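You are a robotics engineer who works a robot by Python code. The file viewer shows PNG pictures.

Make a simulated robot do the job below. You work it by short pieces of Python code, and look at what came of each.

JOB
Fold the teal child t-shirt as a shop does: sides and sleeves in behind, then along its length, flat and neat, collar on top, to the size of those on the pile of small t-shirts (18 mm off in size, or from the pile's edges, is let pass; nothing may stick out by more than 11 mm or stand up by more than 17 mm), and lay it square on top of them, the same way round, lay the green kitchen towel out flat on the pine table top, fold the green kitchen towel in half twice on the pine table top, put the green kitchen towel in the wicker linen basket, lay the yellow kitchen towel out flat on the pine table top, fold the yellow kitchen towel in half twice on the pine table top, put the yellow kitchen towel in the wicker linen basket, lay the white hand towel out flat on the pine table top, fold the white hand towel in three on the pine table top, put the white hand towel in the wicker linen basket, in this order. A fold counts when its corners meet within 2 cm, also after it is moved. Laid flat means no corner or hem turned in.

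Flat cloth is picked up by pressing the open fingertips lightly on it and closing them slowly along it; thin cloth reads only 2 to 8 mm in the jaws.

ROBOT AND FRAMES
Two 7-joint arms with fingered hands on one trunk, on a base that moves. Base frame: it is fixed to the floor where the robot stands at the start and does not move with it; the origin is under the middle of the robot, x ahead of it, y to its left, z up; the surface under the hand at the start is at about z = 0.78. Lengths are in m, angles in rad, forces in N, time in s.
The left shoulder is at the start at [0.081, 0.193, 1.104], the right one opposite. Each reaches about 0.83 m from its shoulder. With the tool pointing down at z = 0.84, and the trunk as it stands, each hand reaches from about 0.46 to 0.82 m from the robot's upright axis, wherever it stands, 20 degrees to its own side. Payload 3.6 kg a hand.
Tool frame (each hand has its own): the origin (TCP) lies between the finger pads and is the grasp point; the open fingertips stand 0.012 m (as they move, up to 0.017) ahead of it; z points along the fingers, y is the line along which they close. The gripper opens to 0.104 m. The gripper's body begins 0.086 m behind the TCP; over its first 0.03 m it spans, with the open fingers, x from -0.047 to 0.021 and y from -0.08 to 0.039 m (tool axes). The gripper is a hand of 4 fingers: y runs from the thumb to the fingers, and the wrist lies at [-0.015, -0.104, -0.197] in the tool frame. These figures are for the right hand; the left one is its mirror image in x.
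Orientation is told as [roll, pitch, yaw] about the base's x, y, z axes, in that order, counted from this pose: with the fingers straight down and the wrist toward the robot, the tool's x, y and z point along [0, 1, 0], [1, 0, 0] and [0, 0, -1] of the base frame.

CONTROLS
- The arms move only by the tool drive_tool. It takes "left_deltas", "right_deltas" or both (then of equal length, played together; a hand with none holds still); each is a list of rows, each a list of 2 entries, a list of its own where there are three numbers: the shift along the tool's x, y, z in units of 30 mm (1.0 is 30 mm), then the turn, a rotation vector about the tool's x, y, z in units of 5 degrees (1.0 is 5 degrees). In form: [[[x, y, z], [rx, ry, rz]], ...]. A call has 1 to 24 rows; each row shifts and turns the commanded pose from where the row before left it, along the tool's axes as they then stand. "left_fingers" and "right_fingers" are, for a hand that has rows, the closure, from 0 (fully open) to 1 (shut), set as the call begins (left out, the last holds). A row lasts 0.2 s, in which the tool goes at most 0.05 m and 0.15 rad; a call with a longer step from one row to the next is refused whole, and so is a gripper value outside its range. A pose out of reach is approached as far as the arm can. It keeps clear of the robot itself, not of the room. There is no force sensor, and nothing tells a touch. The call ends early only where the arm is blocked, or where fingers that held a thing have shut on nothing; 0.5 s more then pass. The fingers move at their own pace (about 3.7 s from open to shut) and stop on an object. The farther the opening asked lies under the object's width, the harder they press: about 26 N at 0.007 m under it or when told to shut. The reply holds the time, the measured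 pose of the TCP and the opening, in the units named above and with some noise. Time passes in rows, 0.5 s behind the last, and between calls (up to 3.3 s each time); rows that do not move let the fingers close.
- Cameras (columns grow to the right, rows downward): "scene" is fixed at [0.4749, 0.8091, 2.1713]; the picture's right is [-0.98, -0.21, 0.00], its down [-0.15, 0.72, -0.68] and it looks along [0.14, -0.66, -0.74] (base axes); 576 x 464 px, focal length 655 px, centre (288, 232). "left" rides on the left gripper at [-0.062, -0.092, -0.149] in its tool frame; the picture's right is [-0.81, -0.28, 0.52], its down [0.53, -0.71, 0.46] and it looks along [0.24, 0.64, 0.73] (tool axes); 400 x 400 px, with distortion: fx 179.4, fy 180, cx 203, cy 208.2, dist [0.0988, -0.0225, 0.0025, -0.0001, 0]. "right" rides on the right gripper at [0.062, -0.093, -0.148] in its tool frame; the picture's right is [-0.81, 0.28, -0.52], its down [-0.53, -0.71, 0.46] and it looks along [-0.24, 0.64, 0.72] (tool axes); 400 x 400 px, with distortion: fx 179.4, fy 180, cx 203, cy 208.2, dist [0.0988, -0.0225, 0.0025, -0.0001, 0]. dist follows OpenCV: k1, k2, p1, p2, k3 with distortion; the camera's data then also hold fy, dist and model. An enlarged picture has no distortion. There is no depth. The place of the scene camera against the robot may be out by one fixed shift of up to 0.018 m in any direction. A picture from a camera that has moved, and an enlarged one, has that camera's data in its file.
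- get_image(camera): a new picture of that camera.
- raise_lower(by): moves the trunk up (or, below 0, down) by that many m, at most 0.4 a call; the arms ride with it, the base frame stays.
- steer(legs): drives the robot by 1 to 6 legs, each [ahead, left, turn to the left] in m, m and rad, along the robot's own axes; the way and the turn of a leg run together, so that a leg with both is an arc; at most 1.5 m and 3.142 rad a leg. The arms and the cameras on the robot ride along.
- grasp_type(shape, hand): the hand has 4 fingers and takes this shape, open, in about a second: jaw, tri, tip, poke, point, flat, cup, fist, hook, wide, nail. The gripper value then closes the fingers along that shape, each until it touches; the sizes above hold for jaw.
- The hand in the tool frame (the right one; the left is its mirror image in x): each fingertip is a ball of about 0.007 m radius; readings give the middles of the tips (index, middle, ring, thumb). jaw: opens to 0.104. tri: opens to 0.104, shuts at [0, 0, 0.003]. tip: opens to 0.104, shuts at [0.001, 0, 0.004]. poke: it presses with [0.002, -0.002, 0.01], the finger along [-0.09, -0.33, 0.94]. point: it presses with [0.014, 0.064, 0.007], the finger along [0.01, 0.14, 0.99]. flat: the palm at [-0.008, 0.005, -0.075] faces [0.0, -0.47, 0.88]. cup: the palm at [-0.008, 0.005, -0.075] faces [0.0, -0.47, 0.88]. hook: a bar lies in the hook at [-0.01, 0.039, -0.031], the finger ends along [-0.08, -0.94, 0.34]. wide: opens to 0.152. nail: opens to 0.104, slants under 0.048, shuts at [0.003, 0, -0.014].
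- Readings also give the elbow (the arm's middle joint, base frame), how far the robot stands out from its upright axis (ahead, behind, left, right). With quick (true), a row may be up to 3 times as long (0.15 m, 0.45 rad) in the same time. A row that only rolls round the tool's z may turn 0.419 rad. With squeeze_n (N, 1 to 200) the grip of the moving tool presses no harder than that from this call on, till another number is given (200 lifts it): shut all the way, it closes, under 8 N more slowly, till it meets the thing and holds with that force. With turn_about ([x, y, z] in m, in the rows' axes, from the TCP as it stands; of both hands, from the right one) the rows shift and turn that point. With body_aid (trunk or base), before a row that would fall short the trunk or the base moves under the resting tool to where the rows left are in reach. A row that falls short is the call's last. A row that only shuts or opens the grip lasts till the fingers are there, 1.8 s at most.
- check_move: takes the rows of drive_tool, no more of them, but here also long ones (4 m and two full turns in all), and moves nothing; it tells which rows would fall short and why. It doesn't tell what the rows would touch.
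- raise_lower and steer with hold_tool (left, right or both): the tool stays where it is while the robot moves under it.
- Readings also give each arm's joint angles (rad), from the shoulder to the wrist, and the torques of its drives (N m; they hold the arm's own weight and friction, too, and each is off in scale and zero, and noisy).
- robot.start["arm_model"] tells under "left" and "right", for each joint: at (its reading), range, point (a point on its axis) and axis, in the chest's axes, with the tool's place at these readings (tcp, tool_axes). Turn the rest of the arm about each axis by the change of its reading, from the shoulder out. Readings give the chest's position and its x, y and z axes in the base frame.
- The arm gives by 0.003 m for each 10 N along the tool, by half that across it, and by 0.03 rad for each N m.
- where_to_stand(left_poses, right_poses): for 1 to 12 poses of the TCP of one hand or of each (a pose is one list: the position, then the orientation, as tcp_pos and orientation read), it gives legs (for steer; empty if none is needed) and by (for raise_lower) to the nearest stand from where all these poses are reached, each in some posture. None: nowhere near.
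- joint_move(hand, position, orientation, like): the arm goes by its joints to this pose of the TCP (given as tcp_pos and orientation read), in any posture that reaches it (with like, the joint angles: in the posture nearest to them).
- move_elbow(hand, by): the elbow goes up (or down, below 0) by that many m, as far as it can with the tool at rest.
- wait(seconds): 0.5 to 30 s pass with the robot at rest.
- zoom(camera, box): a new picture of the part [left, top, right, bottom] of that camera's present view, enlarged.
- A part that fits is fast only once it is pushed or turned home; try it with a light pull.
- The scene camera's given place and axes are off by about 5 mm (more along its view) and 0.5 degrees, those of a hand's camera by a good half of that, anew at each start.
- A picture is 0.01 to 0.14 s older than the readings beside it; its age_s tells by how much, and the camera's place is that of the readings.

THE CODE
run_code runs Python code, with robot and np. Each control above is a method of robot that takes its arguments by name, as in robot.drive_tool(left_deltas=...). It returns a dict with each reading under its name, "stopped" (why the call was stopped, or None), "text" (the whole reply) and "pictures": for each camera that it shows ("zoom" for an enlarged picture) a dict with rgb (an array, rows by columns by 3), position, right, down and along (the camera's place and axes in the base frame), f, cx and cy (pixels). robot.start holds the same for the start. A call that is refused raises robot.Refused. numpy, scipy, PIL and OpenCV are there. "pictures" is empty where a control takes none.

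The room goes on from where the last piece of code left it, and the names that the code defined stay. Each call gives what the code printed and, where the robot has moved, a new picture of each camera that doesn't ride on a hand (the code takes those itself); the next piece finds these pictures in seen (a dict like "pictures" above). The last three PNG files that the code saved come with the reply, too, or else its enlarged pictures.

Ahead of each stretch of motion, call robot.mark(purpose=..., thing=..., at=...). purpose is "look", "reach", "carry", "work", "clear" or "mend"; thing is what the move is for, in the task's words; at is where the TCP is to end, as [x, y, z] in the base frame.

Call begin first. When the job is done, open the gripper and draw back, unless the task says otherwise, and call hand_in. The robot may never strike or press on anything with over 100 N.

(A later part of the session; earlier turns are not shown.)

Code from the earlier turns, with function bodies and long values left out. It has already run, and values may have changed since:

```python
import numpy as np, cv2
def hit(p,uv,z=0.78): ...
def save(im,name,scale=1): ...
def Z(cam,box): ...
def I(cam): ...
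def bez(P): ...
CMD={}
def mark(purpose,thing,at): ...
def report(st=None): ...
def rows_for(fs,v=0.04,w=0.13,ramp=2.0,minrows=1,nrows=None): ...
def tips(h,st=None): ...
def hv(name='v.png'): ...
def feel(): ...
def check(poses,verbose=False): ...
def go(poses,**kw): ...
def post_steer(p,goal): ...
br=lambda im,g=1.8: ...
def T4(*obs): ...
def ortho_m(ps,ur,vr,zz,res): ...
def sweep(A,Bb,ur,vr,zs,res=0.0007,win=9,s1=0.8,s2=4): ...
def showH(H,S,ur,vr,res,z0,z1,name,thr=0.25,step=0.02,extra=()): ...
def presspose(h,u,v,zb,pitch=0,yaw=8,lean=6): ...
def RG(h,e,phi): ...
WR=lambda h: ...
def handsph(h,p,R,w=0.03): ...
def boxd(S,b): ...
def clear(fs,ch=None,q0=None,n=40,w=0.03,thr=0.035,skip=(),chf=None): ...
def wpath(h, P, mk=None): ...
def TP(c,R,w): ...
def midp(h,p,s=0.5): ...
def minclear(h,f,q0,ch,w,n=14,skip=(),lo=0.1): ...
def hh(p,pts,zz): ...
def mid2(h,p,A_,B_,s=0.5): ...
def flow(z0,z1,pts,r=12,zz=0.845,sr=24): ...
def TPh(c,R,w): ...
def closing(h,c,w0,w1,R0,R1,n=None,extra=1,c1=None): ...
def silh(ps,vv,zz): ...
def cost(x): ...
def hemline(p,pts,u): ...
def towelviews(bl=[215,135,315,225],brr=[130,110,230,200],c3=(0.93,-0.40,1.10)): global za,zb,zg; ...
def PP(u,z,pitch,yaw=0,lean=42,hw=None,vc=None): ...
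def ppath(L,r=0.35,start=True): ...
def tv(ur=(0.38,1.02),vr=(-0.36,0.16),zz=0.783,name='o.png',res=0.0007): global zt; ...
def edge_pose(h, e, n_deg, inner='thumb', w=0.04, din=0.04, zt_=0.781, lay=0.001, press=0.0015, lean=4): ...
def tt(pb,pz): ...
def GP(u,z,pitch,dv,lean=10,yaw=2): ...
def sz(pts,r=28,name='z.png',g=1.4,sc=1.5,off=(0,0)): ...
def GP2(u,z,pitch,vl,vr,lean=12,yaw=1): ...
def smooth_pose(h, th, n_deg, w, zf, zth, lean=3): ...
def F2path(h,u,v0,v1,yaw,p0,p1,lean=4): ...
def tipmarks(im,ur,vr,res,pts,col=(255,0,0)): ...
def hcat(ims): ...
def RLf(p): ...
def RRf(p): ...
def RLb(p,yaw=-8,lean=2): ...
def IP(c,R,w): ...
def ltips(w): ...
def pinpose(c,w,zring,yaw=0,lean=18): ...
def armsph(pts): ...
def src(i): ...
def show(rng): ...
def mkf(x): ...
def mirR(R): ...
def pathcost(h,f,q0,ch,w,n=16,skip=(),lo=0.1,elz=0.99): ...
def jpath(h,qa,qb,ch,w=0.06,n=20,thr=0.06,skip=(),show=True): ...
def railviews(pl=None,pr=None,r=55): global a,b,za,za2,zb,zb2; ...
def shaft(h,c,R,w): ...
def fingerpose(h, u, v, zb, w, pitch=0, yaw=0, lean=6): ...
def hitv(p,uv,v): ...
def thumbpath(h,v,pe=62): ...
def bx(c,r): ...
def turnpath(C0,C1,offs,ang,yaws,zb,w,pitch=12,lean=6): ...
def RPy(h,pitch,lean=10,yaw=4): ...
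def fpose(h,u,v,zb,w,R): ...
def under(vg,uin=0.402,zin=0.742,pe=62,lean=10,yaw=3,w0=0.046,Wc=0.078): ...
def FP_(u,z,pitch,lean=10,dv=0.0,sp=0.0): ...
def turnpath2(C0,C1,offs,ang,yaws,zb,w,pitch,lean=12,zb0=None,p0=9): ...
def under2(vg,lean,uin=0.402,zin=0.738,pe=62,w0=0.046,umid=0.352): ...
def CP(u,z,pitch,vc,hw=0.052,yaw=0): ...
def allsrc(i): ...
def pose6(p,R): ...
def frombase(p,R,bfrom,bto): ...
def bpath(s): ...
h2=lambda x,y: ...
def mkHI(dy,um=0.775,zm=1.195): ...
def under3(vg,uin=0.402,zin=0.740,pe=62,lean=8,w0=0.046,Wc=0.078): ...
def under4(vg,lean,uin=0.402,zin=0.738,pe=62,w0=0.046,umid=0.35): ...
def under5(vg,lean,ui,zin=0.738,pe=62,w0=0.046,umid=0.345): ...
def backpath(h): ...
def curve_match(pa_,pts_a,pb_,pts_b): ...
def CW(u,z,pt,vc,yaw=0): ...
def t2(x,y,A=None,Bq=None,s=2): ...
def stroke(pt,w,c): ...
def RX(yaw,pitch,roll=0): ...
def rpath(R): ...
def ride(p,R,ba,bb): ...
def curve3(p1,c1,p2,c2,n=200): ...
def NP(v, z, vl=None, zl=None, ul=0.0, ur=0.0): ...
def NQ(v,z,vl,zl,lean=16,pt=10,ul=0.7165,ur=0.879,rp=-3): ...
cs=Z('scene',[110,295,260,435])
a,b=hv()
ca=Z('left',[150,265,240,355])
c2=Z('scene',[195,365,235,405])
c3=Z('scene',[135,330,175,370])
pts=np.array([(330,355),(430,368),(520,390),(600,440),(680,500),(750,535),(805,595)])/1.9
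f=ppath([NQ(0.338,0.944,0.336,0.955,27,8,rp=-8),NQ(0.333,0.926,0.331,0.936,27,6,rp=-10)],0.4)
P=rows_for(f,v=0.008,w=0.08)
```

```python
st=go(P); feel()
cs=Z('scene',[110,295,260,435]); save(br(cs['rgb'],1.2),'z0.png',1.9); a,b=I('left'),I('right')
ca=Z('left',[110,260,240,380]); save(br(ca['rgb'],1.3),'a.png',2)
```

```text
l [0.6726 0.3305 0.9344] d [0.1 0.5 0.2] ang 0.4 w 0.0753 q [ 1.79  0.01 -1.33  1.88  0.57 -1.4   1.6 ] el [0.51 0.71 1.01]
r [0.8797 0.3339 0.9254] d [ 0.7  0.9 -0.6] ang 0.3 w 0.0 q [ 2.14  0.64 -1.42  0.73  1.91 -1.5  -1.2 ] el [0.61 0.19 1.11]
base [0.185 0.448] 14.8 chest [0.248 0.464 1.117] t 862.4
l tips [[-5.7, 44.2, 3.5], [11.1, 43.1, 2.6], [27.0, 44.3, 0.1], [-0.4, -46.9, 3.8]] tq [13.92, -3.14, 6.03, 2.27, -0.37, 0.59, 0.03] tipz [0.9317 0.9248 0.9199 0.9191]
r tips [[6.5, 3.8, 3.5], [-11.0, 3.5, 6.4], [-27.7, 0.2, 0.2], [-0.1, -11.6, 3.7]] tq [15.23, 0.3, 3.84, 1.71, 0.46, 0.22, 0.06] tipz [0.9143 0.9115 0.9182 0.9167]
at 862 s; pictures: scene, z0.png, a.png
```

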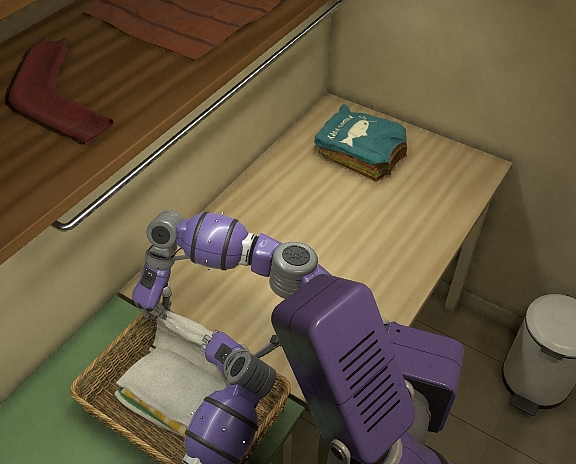

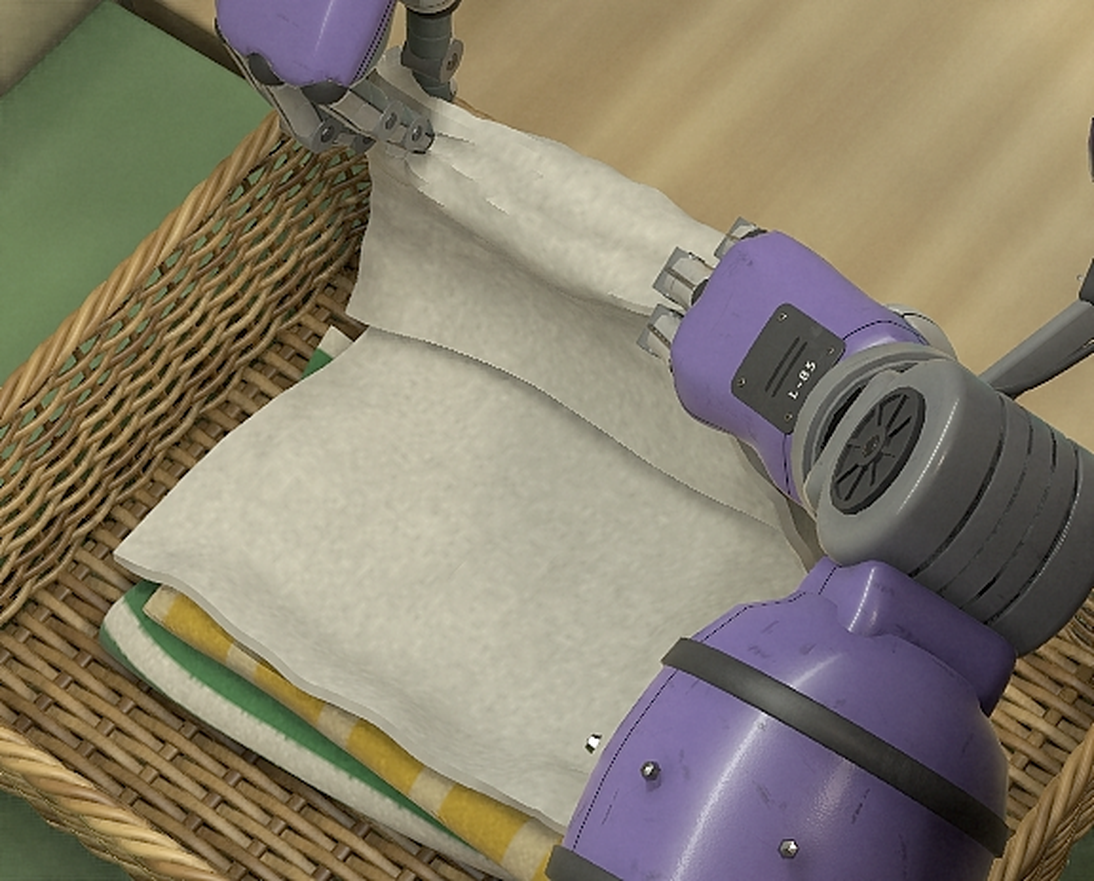

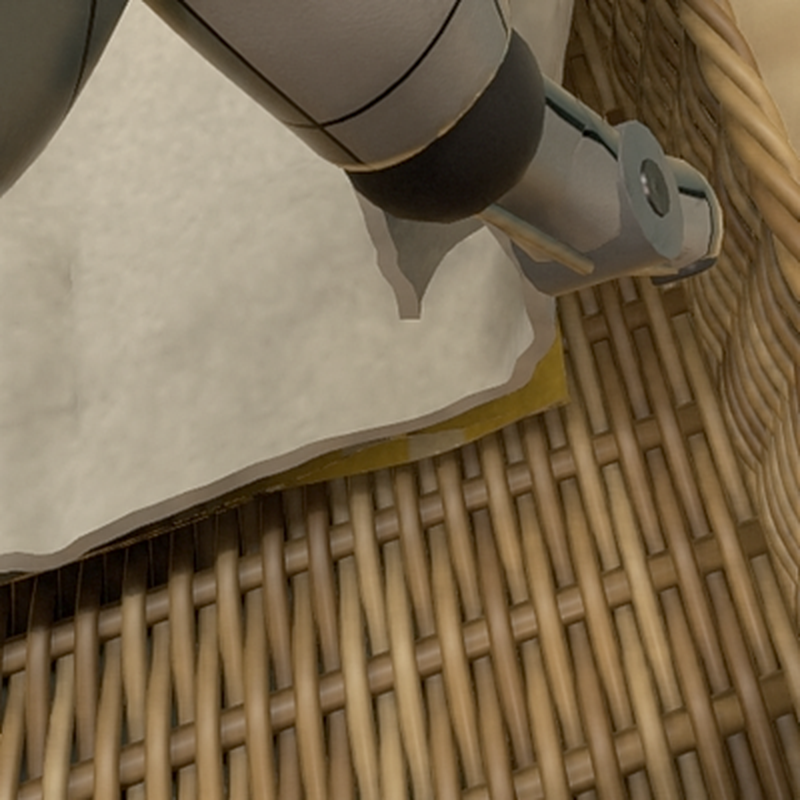

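```python
pts=np.array([(347,315),(430,342),(520,380),(600,428),(680,480),(770,525),(805,570)])/1.9
for z in (0.825,0.84): print(z,hit(cs,pts,z)[:,:2].round(3).tolist())
for z in (0.822,0.83,0.84,0.85): print('near corner',z,hit(ca,(410/2,318/2),z).round(3))
print('near crook',hit(ca,np.array([(540,350),(500,392),(300,458)])/2,0.824).round(3).tolist())
print('flap far',hit(cs,(115/1.9,553/1.9),0.822).round(3),'flap near',hit(a,np.array([(111,352)]),0.822).round(3))
hv()
```

```text
0.825 [[0.899, 0.374], [0.865, 0.366], [0.825, 0.36], [0.787, 0.36], [0.748, 0.361], [0.709, 0.358], [0.687, 0.366]]
0.84 [[0.891, 0.38], [0.857, 0.372], [0.818, 0.367], [0.78, 0.366], [0.742, 0.368], [0.703, 0.364], [0.681, 0.372]]
near corner 0.822 [[0.671 0.382 0.822]]
near corner 0.83 [[0.668 0.381 0.83 ]]
near corner 0.84 [[0.664 0.379 0.84 ]]
near corner 0.85 [[0.66  0.378 0.85 ]]
near crook [[0.655, 0.355, 0.824], [0.65, 0.365, 0.824], [0.65, 0.408, 0.824]]
flap far [[0.904 0.497 0.822]] flap near [[0.645 0.465 0.822]]
at 862 s; pictures: v.png
```

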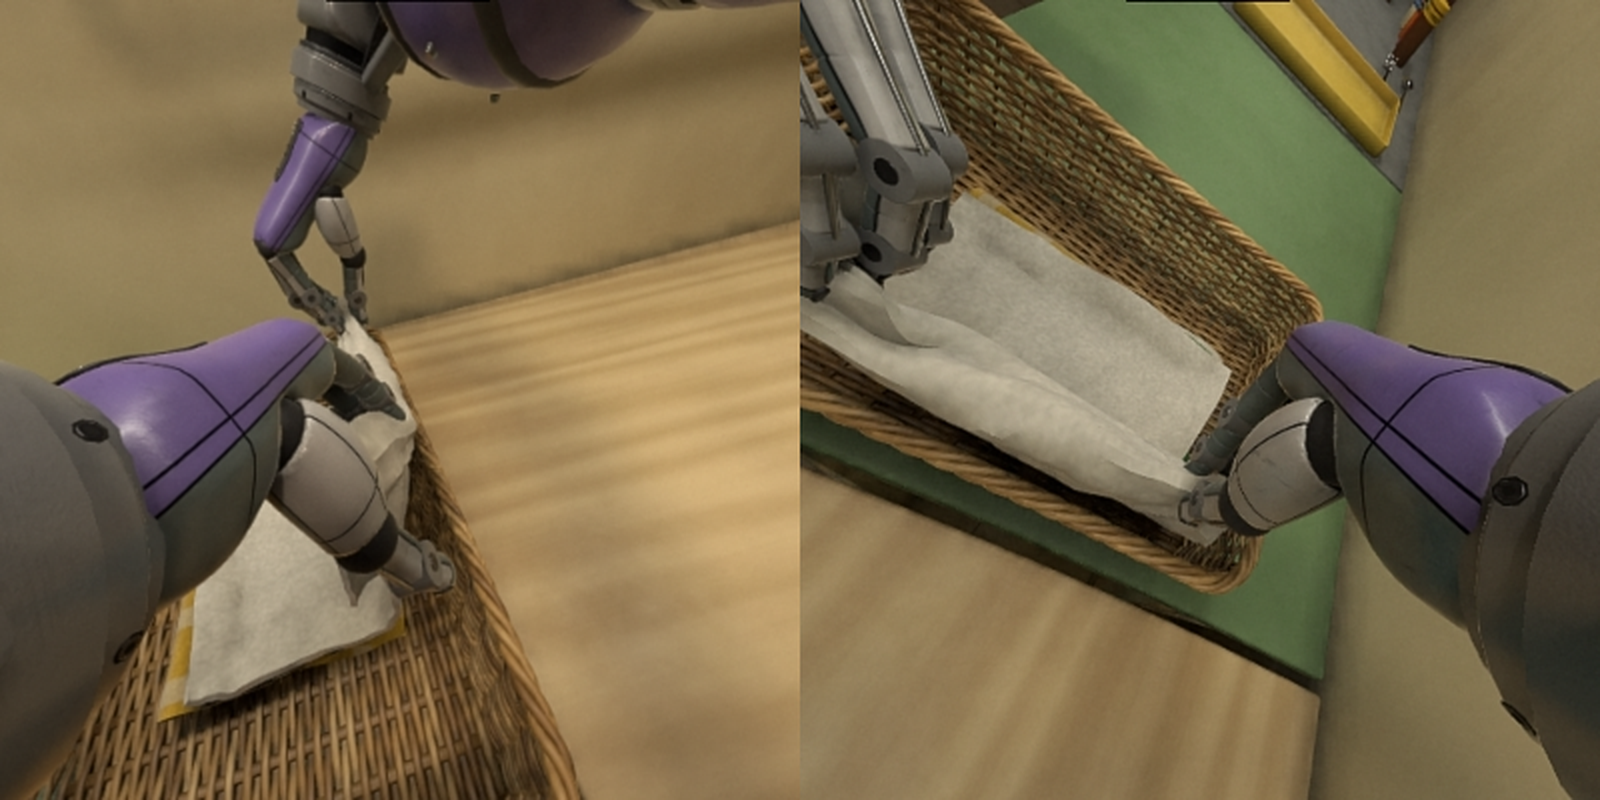

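```python
f=ppath([NQ(0.372,0.921,0.372,0.927,25,7,rp=-8),NQ(0.42,0.903,0.42,0.908,22,8,rp=-6),NQ(0.452,0.876,0.452,0.881,20,8,rp=-4)],0.45)
clear(f,w=0.076,thr=0.03)
mark('mend','white hand towel',(0.78,0.478,0.845))
st=go(rows_for(f,v=0.01,w=0.08)); feel()
cs=Z('scene',[90,310,270,460]); save(br(cs['rgb'],1.2),'z0.png',1.6); a,b=hv()
ca=Z('left',[180,220,330,330]); cb=Z('right',[110,270,240,400]); save(br(np.hstack([ca['rgb'],cb['rgb']]),1.7),'a.png',2)
```

```text
left err 0.0 margin 0.41 (0.0, 2) q [ 1.72  0.36 -1.38  2.07  0.53 -1.31  1.5 ] el [0.46 0.81 0.99] | 
right err 0.0 margin 0.38 (1.0, 4) q [ 2.03  0.44 -1.4   0.68  1.93 -1.31 -1.13] el [0.62 0.25 1.08] | bskF 0.020@1.00#2
  arms apart 0.045@0.00 #12 #17
l [0.6729 0.4508 0.8771] d [ 0.3  0.2 -0.4] ang 0.3 w 0.0768 q [ 1.72  0.36 -1.39  2.07  0.52 -1.31  1.5 ] el [0.46 0.81 0.99]
r [0.8793 0.4518 0.8756] d [ 0.3 -0.2 -0.4] ang 0.2 w 0.0 q [ 2.03  0.44 -1.4   0.68  1.92 -1.31 -1.13] el [0.62 0.25 1.08]
base [0.185 0.448] 14.8 chest [0.248 0.464 1.118] t 866.1
l tips [[-5.7, 44.2, 3.5], [10.5, 45.2, 4.9], [27.0, 44.3, 0.1], [-0.4, -46.9, 3.8]] tq [13.77, -0.86, 6.02, 2.27, -0.39, 0.46, 0.05] tipz [0.8751 0.8684 0.8671 0.86  ]
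r tips [[7.5, 4.6, 5.3], [-11.0, 3.5, 6.4], [-27.7, 0.2, 0.2], [-0.1, -11.6, 3.7]] tq [16.28, -0.03, 3.72, 1.73, 0.54, 0.16, 0.06] tipz [0.863  0.862  0.8684 0.8657]
at 866 s; pictures: scene, z0.png, v.png, a.png
```

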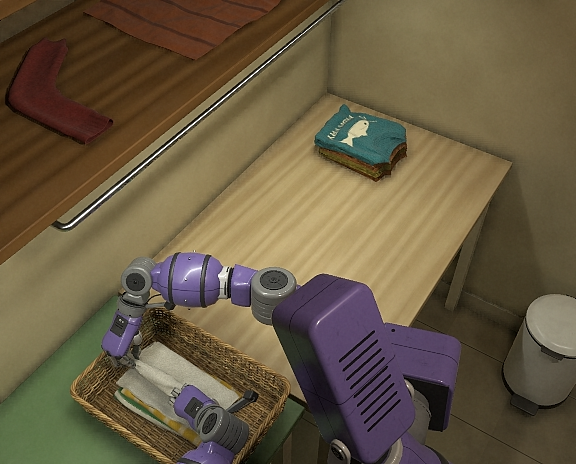

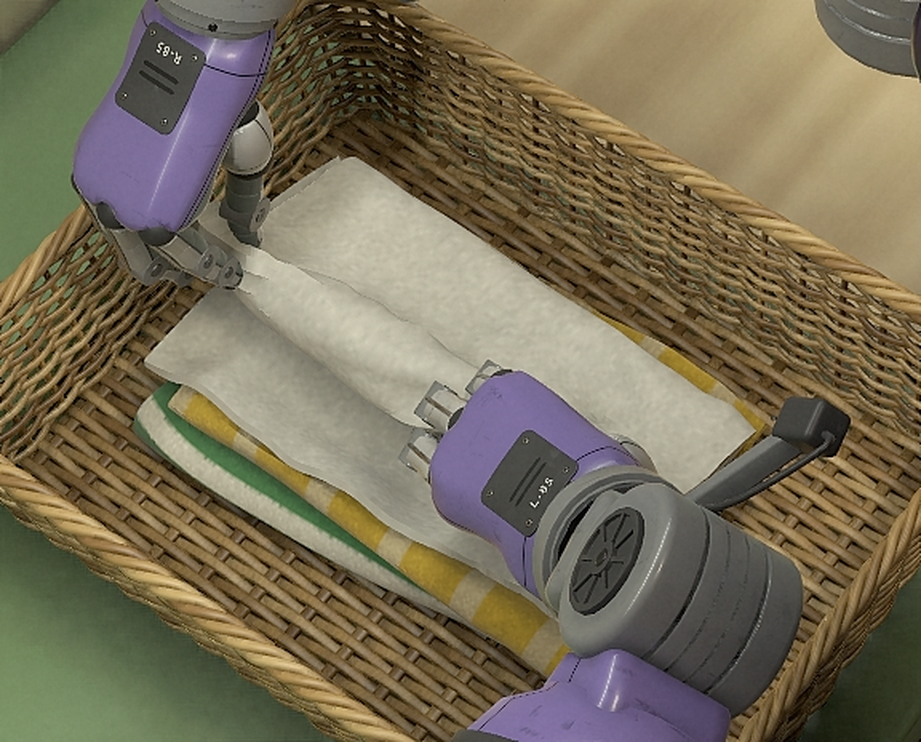

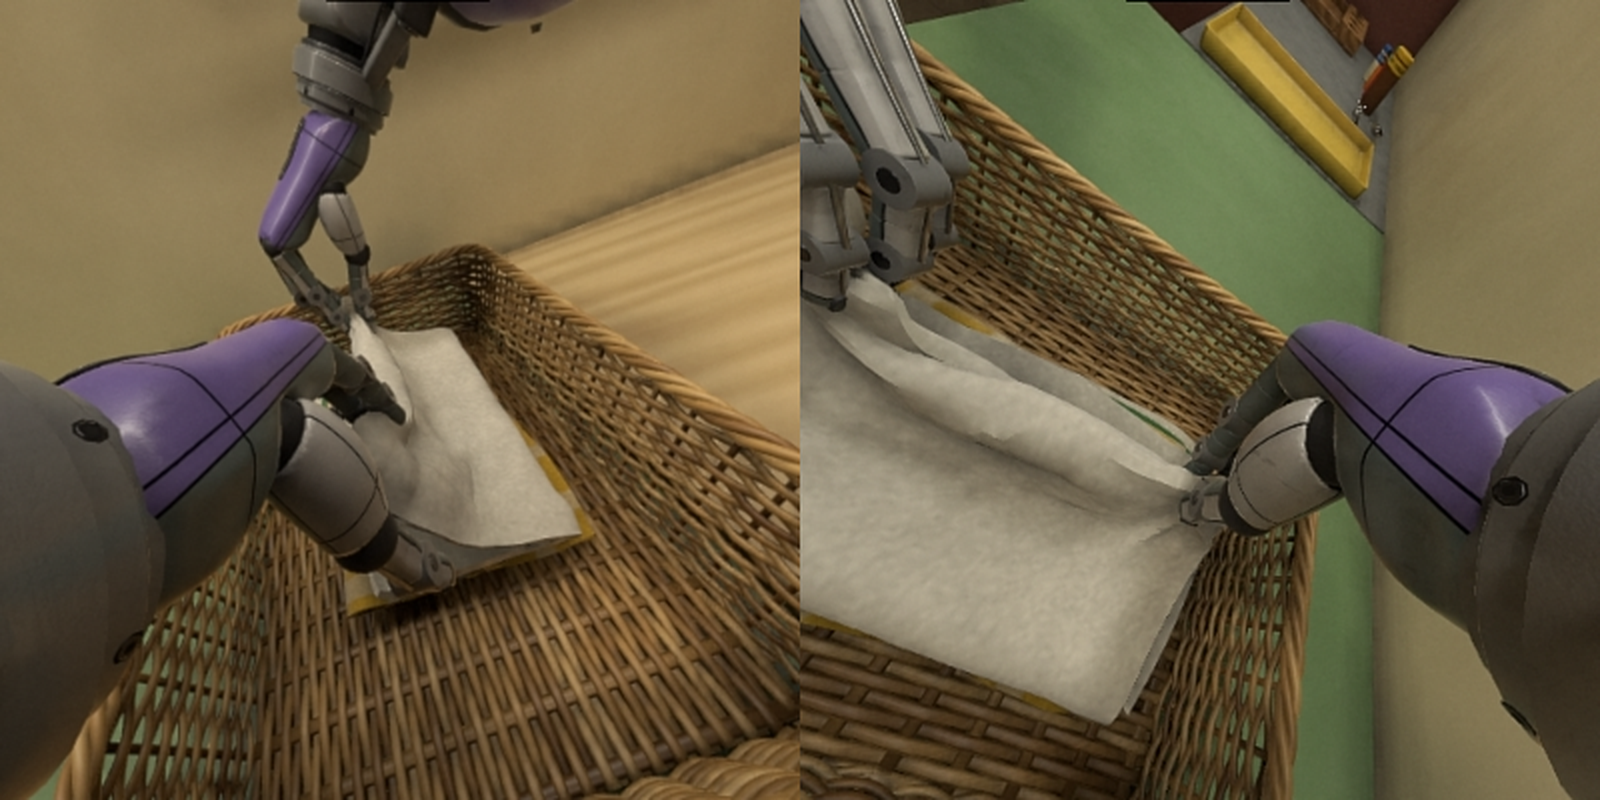

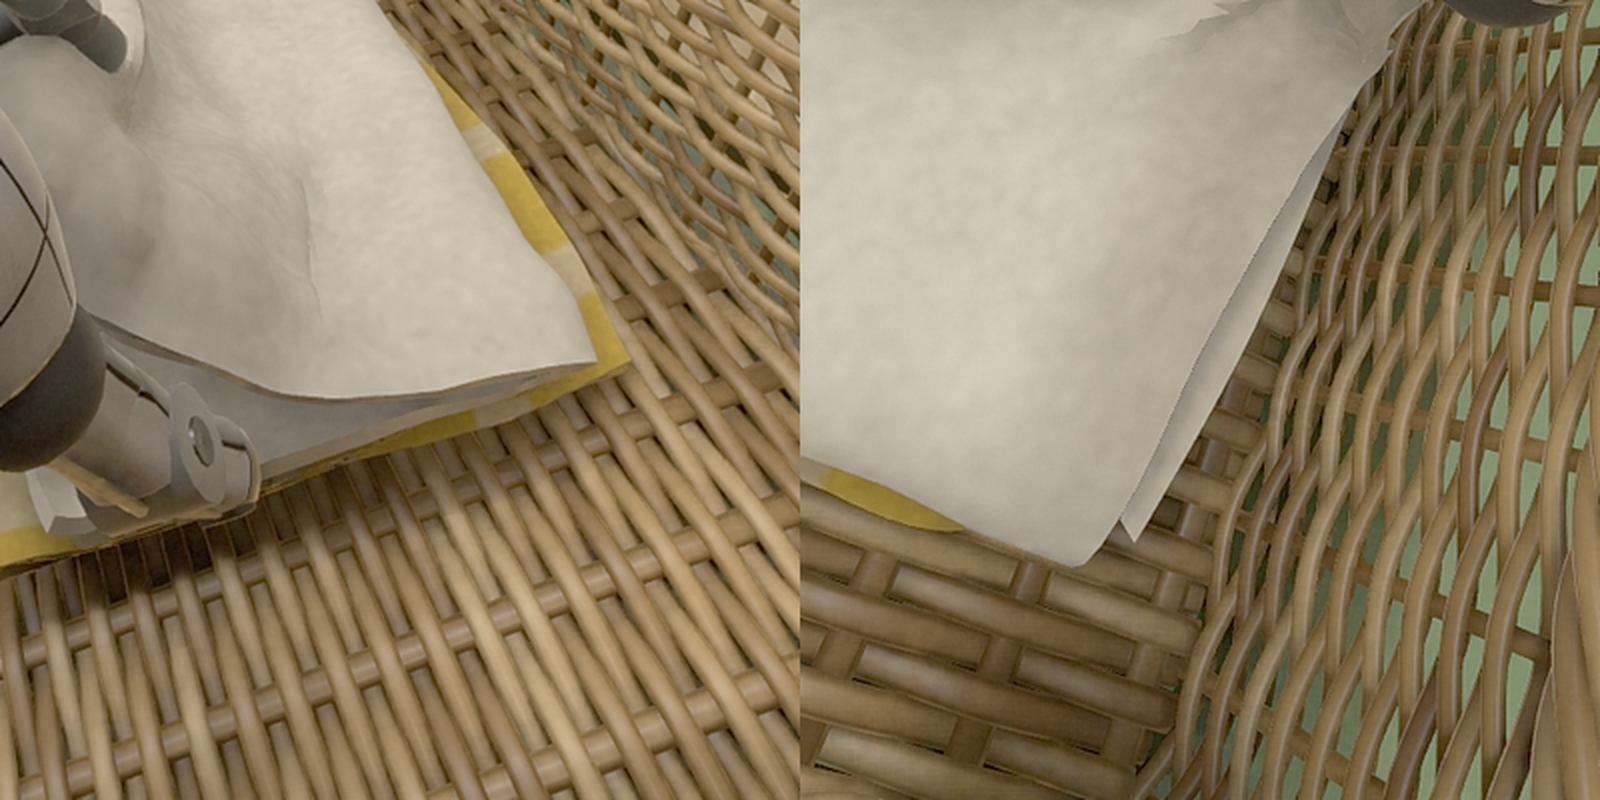

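```python
ca=Z('left',[185,245,295,305]); save(br(ca['rgb'],1.9),'a.png',3)
print(ca['rgb'].shape, np.array(a['position']).round(3))
print('near fold',hit(a,(290,267),0.82).round(3),'flap near',hit(a,(187,298),0.824).round(3))
print('far inner',hit(cb,((1136-800)/2,543/2),0.822).round(3),'far fold',hit(cb,((1085-800)/2,565/2),0.824).round(3))
cs=Z('scene',[195,375,250,430]); save(br(cs['rgb'],1.3),'z0.png',1.5)
```

```text
(400, 400, 3) [0.558 0.443 1.024]
near fold [[0.646 0.37  0.82 ]] flap near [[0.651 0.489 0.824]]
far inner [[0.9   0.361 0.822]] far fold [[0.892 0.357 0.824]]
at 866 s; pictures: a.png, z0.png
```

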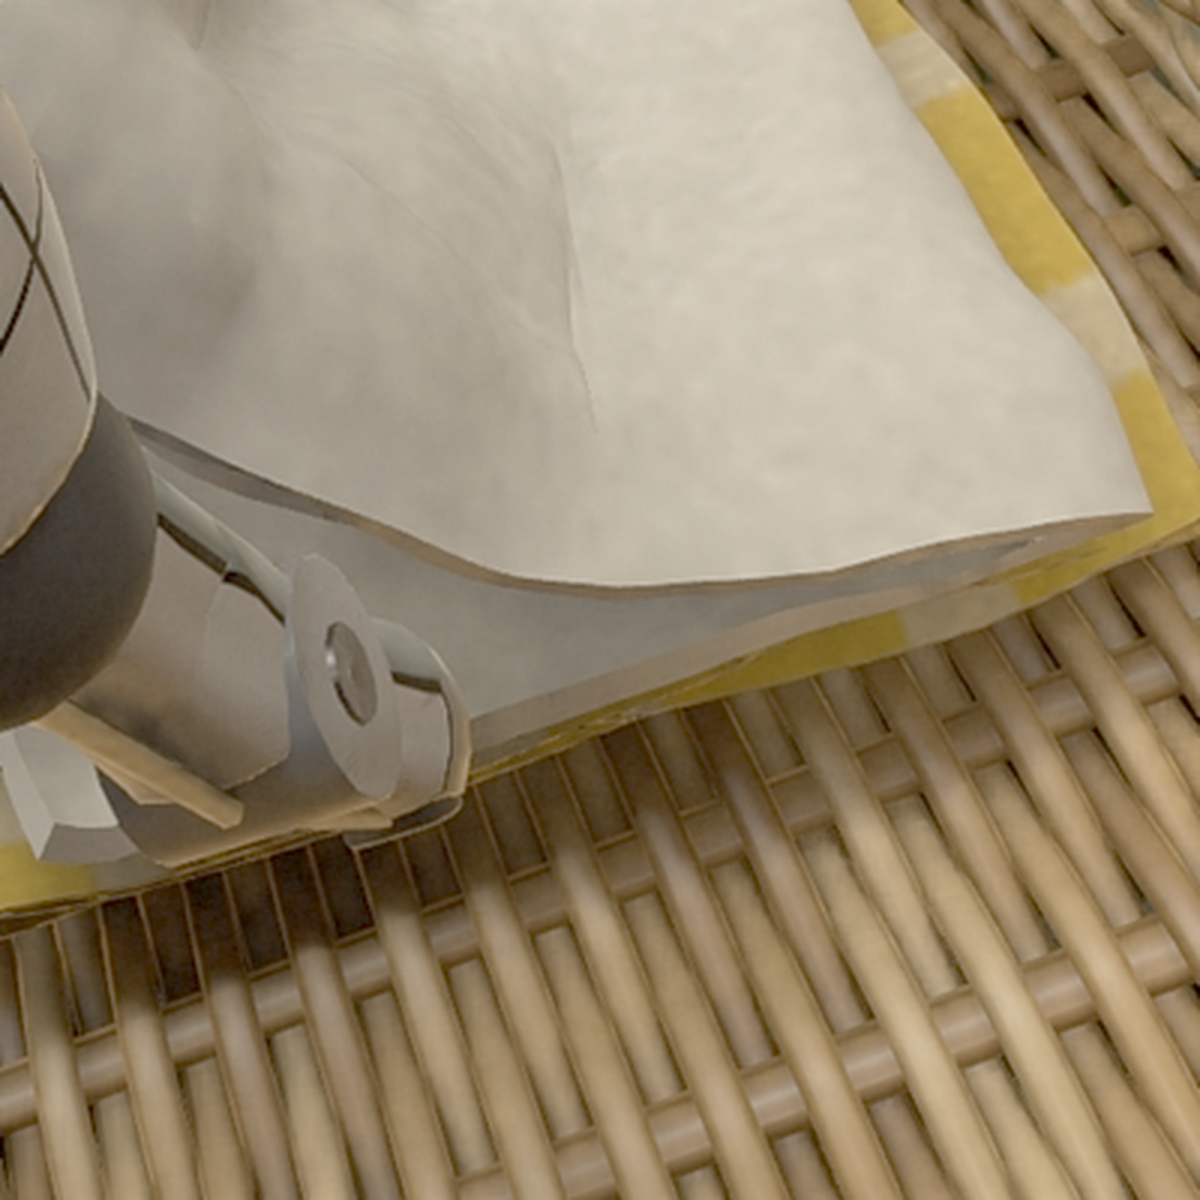

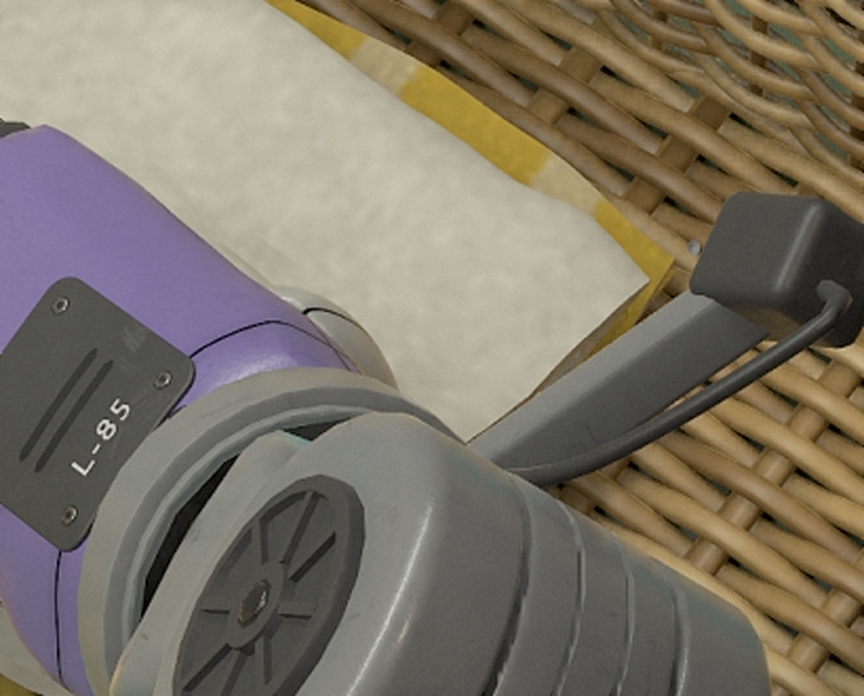

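```python
f=ppath([NQ(0.47,0.858,0.469,0.864,18,7,rp=-3),NQ(0.478,0.846,0.477,0.853,16,4,rp=-3)],0.45)
clear(f,w=0.076,thr=0.03)
st=go(rows_for(f,v=0.008,w=0.08),quiet=True); feel()
fL=bez([CMD['left'],NQ(0,0,0.477,0.858,15,-6,ul=0.694)['left']])
clear({'left':fL,'right':bez([CMD['right'],CMD['right']])},w=0.076,thr=0.04)
cs=Z('scene',[90,310,270,460]); save(br(cs['rgb'],1.2),'z0.png',1.6); a,b=hv()
```

```text
left err 0.0 margin 0.44 (0.0, 4) q [ 1.73  0.39 -1.41  2.03  0.59 -1.32  1.44] el [0.46 0.81 0.99] | 
right err 0.0 margin 0.29 (1.0, 4) q [ 1.98  0.36 -1.39  0.59  1.93 -1.26 -1.17] el [0.62 0.28 1.07] | bskF 0.017@0.68#5
  arms apart 0.100@1.00 #12 #16
l tips [[-5.7, 44.2, 3.5], [10.5, 45.2, 4.9], [27.0, 44.3, 0.1], [-0.4, -46.9, 3.8]] tq [13.62, -0.29, 6.22, 2.49, -0.36, 0.42, 0.07] tipz [0.8471 0.8414 0.8414 0.8387]
r tips [[7.5, 4.6, 5.3], [-11.2, 5.2, 7.2], [-27.7, 0.2, 0.2], [-0.1, -11.6, 3.7]] tq [16.43, 0.73, 3.33, 2.44, 0.56, 0.28, 0.11] tipz [0.833  0.8311 0.8384 0.8356]
left err 0.0 margin 0.48 (0.0, 4) q [ 1.79  0.36 -1.36  2.01  0.83 -1.42  1.41] el [0.47 0.81 1.01] | bskN 0.032@1.00#8
right err 0.0 margin 0.29 (0.0, 4) q [ 1.98  0.36 -1.38  0.59  1.92 -1.27 -1.17] el [0.62 0.28 1.07] | bskF 0.017@0.00#5
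  arms apart 0.089@1.00 #12 #16
at 868 s; pictures: scene, z0.png, v.png
```

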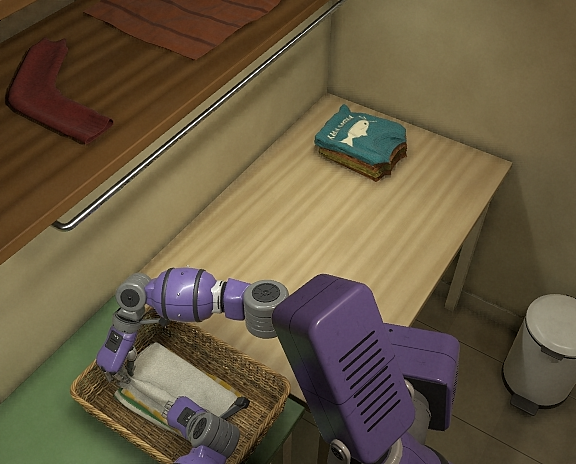

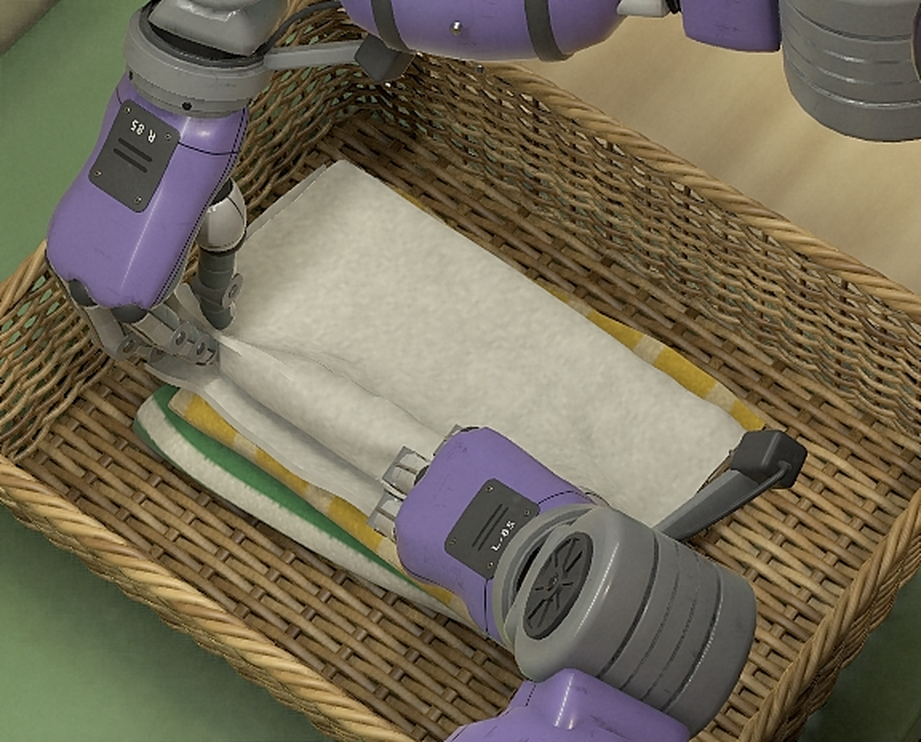

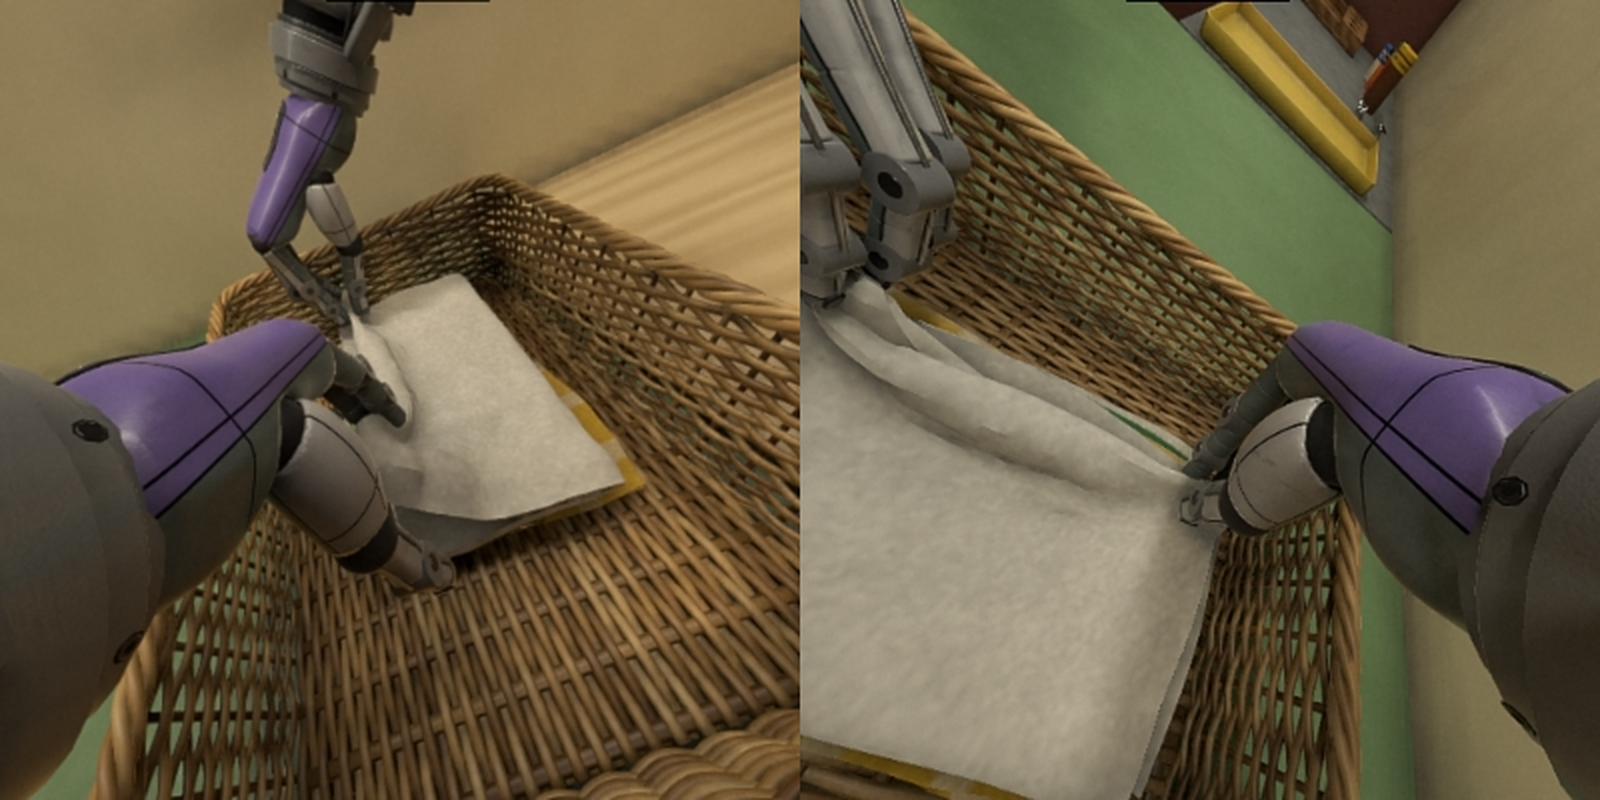

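```python
mark('mend','white hand towel',(0.65,0.477,0.862))
st=go(rows_for({'left':fL},v=0.005,w=0.05)); feel()
cs=Z('scene',[90,310,270,460]); save(br(cs['rgb'],1.2),'z0.png',1.6); a,b=hv()
ca=Z('left',[150,170,320,300]); cb=Z('right',[0,70,120,190]); save(br(np.hstack([ca['rgb'],cb['rgb']]),1.6),'a.png',2)
```

```text
l [0.6517 0.4763 0.8657] d [1.2 0.9 0.6] ang 0.1 w 0.0784 q [ 1.78  0.36 -1.36  2.    0.83 -1.42  1.4 ] el [0.47 0.81 1.01]
r [0.8782 0.4786 0.8455] d [-0.8  0.6 -0.5] ang 0.4 w 0.0 q [ 1.98  0.36 -1.38  0.6   1.92 -1.26 -1.16] el [0.62 0.28 1.07]
base [0.185 0.448] 14.8 chest [0.248 0.464 1.118] t 870.3
l tips [[-5.2, 40.7, 4.2], [10.5, 51.4, 4.3], [27.0, 44.3, 0.1], [-0.4, -46.9, 3.8]] tq [13.8, -2.3, 5.45, 3.25, 0.93, 0.29, -0.05] tipz [0.8518 0.8466 0.8471 0.86  ]
r tips [[7.5, 4.6, 5.3], [-11.2, 5.2, 7.2], [-27.7, 0.2, 0.2], [0.7, -12.1, 4.1]] tq [17.21, 1.64, 3.53, 1.14, 0.0, 1.38, -0.1] tipz [0.833  0.831  0.8382 0.8351]
at 870 s; pictures: scene, z0.png, v.png, a.png
```

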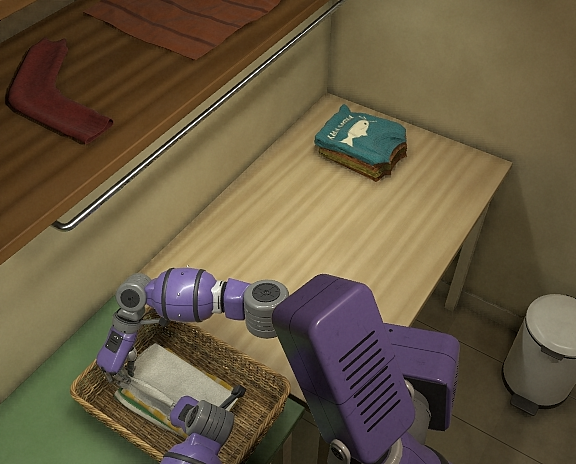

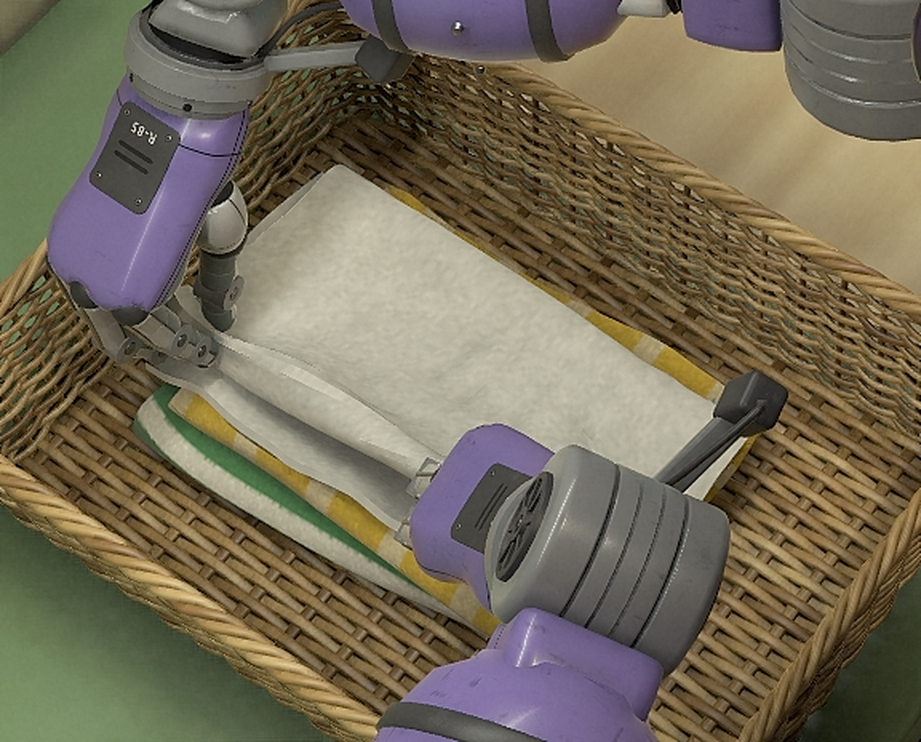

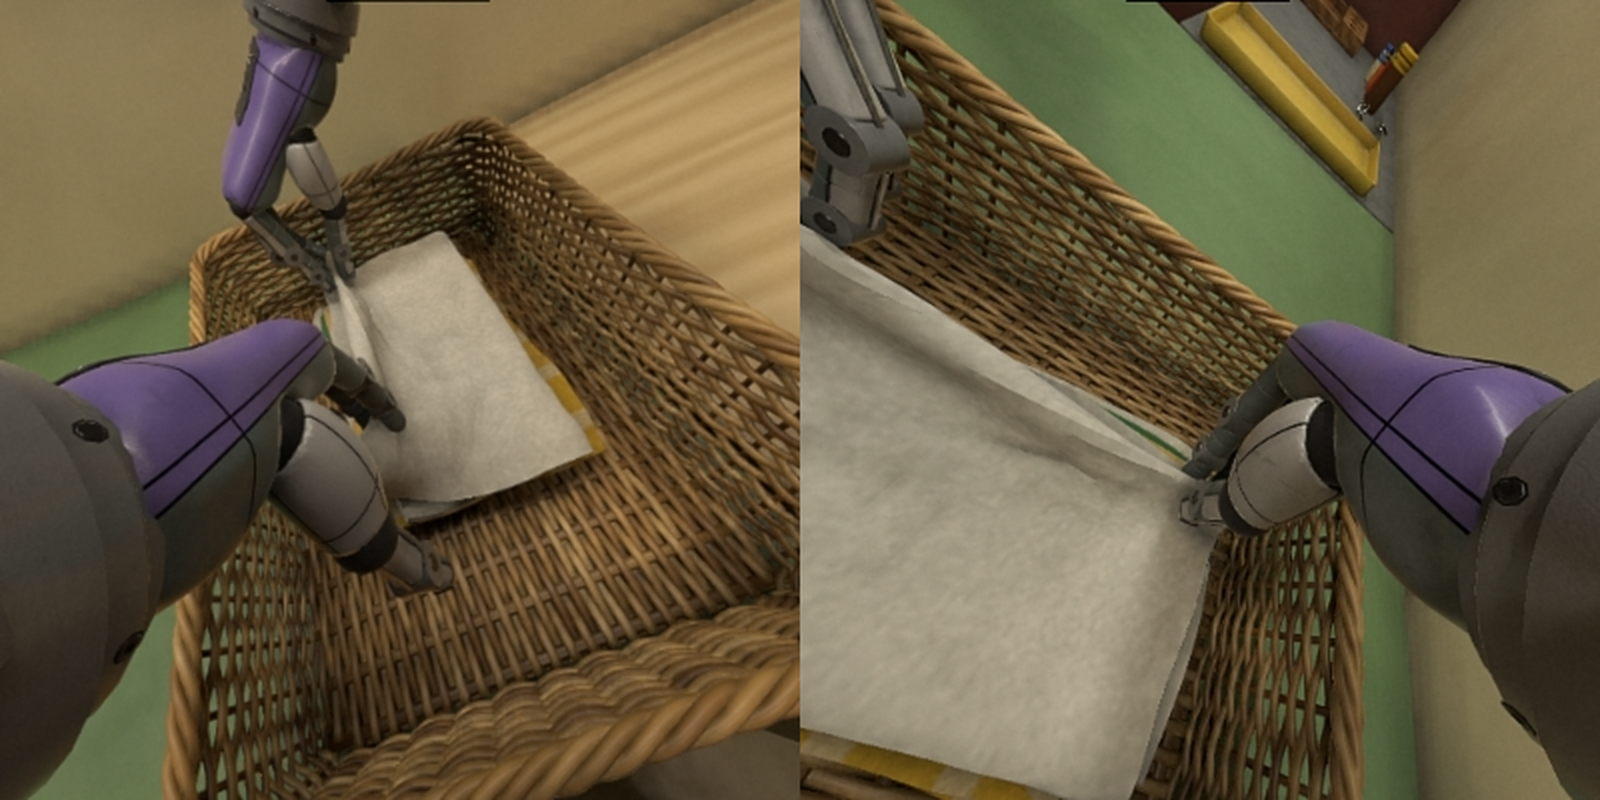

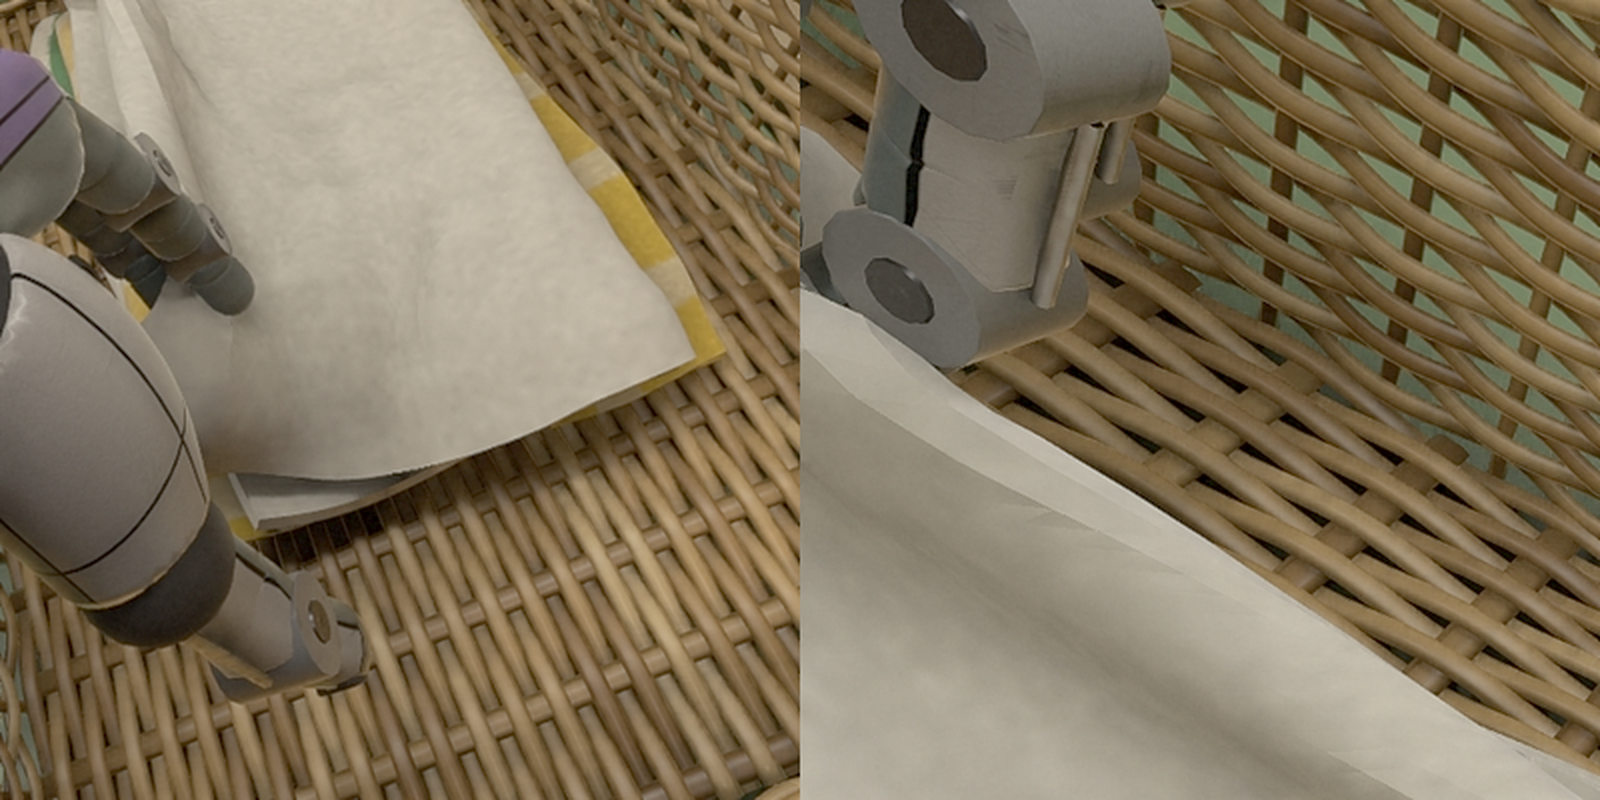

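```python
mark('mend','white hand towel',(0.60,0.476,0.87))
st=robot.grasp_type(shape='flat',hand='left'); ST=st; print(st.get('stopped')); report(st); feel(); print(tips('left').round(4))
cs=Z('scene',[90,310,270,460]); save(br(cs['rgb'],1.2),'z0.png',1.6); a,b=hv()
```

```text
None
l [0.6507 0.4756 0.8657] d [0.2 0.2 0.6] ang 0.2 w 0.0959 q [ 1.78  0.36 -1.36  2.01  0.83 -1.42  1.4 ] el [0.47 0.81 1.01]
r [0.8796 0.4783 0.8457] d [ 0.6  0.3 -0.3] ang 0.3 w 0.0 q [ 1.98  0.36 -1.38  0.59  1.92 -1.26 -1.17] el [0.62 0.28 1.07]
base [0.185 0.448] 14.8 chest [0.248 0.464 1.118] t 871.2
l tips [[-11.6, 94.2, -22.7], [10.8, 103.8, -16.7], [31.3, 92.4, -18.0], [-47.3, 53.0, -46.9]] tq [14.43, -0.13, 6.21, 1.89, -0.33, 0.47, 0.07] tipz [0.8738 0.8613 0.8585 0.9104]
r tips [[7.5, 4.6, 5.3], [-11.2, 5.2, 7.2], [-27.7, 0.2, 0.2], [0.2, -12.3, 3.9]] tq [16.34, 0.32, 3.36, 2.34, 0.57, 0.2, 0.08] tipz [0.8331 0.8312 0.8385 0.8355]
[[0.7469 0.47   0.8808]
 [0.7553 0.4901 0.8683]
 [0.7436 0.5103 0.8655]
 [0.7093 0.4418 0.9174]]
at 872 s; pictures: scene, z0.png, v.png
```

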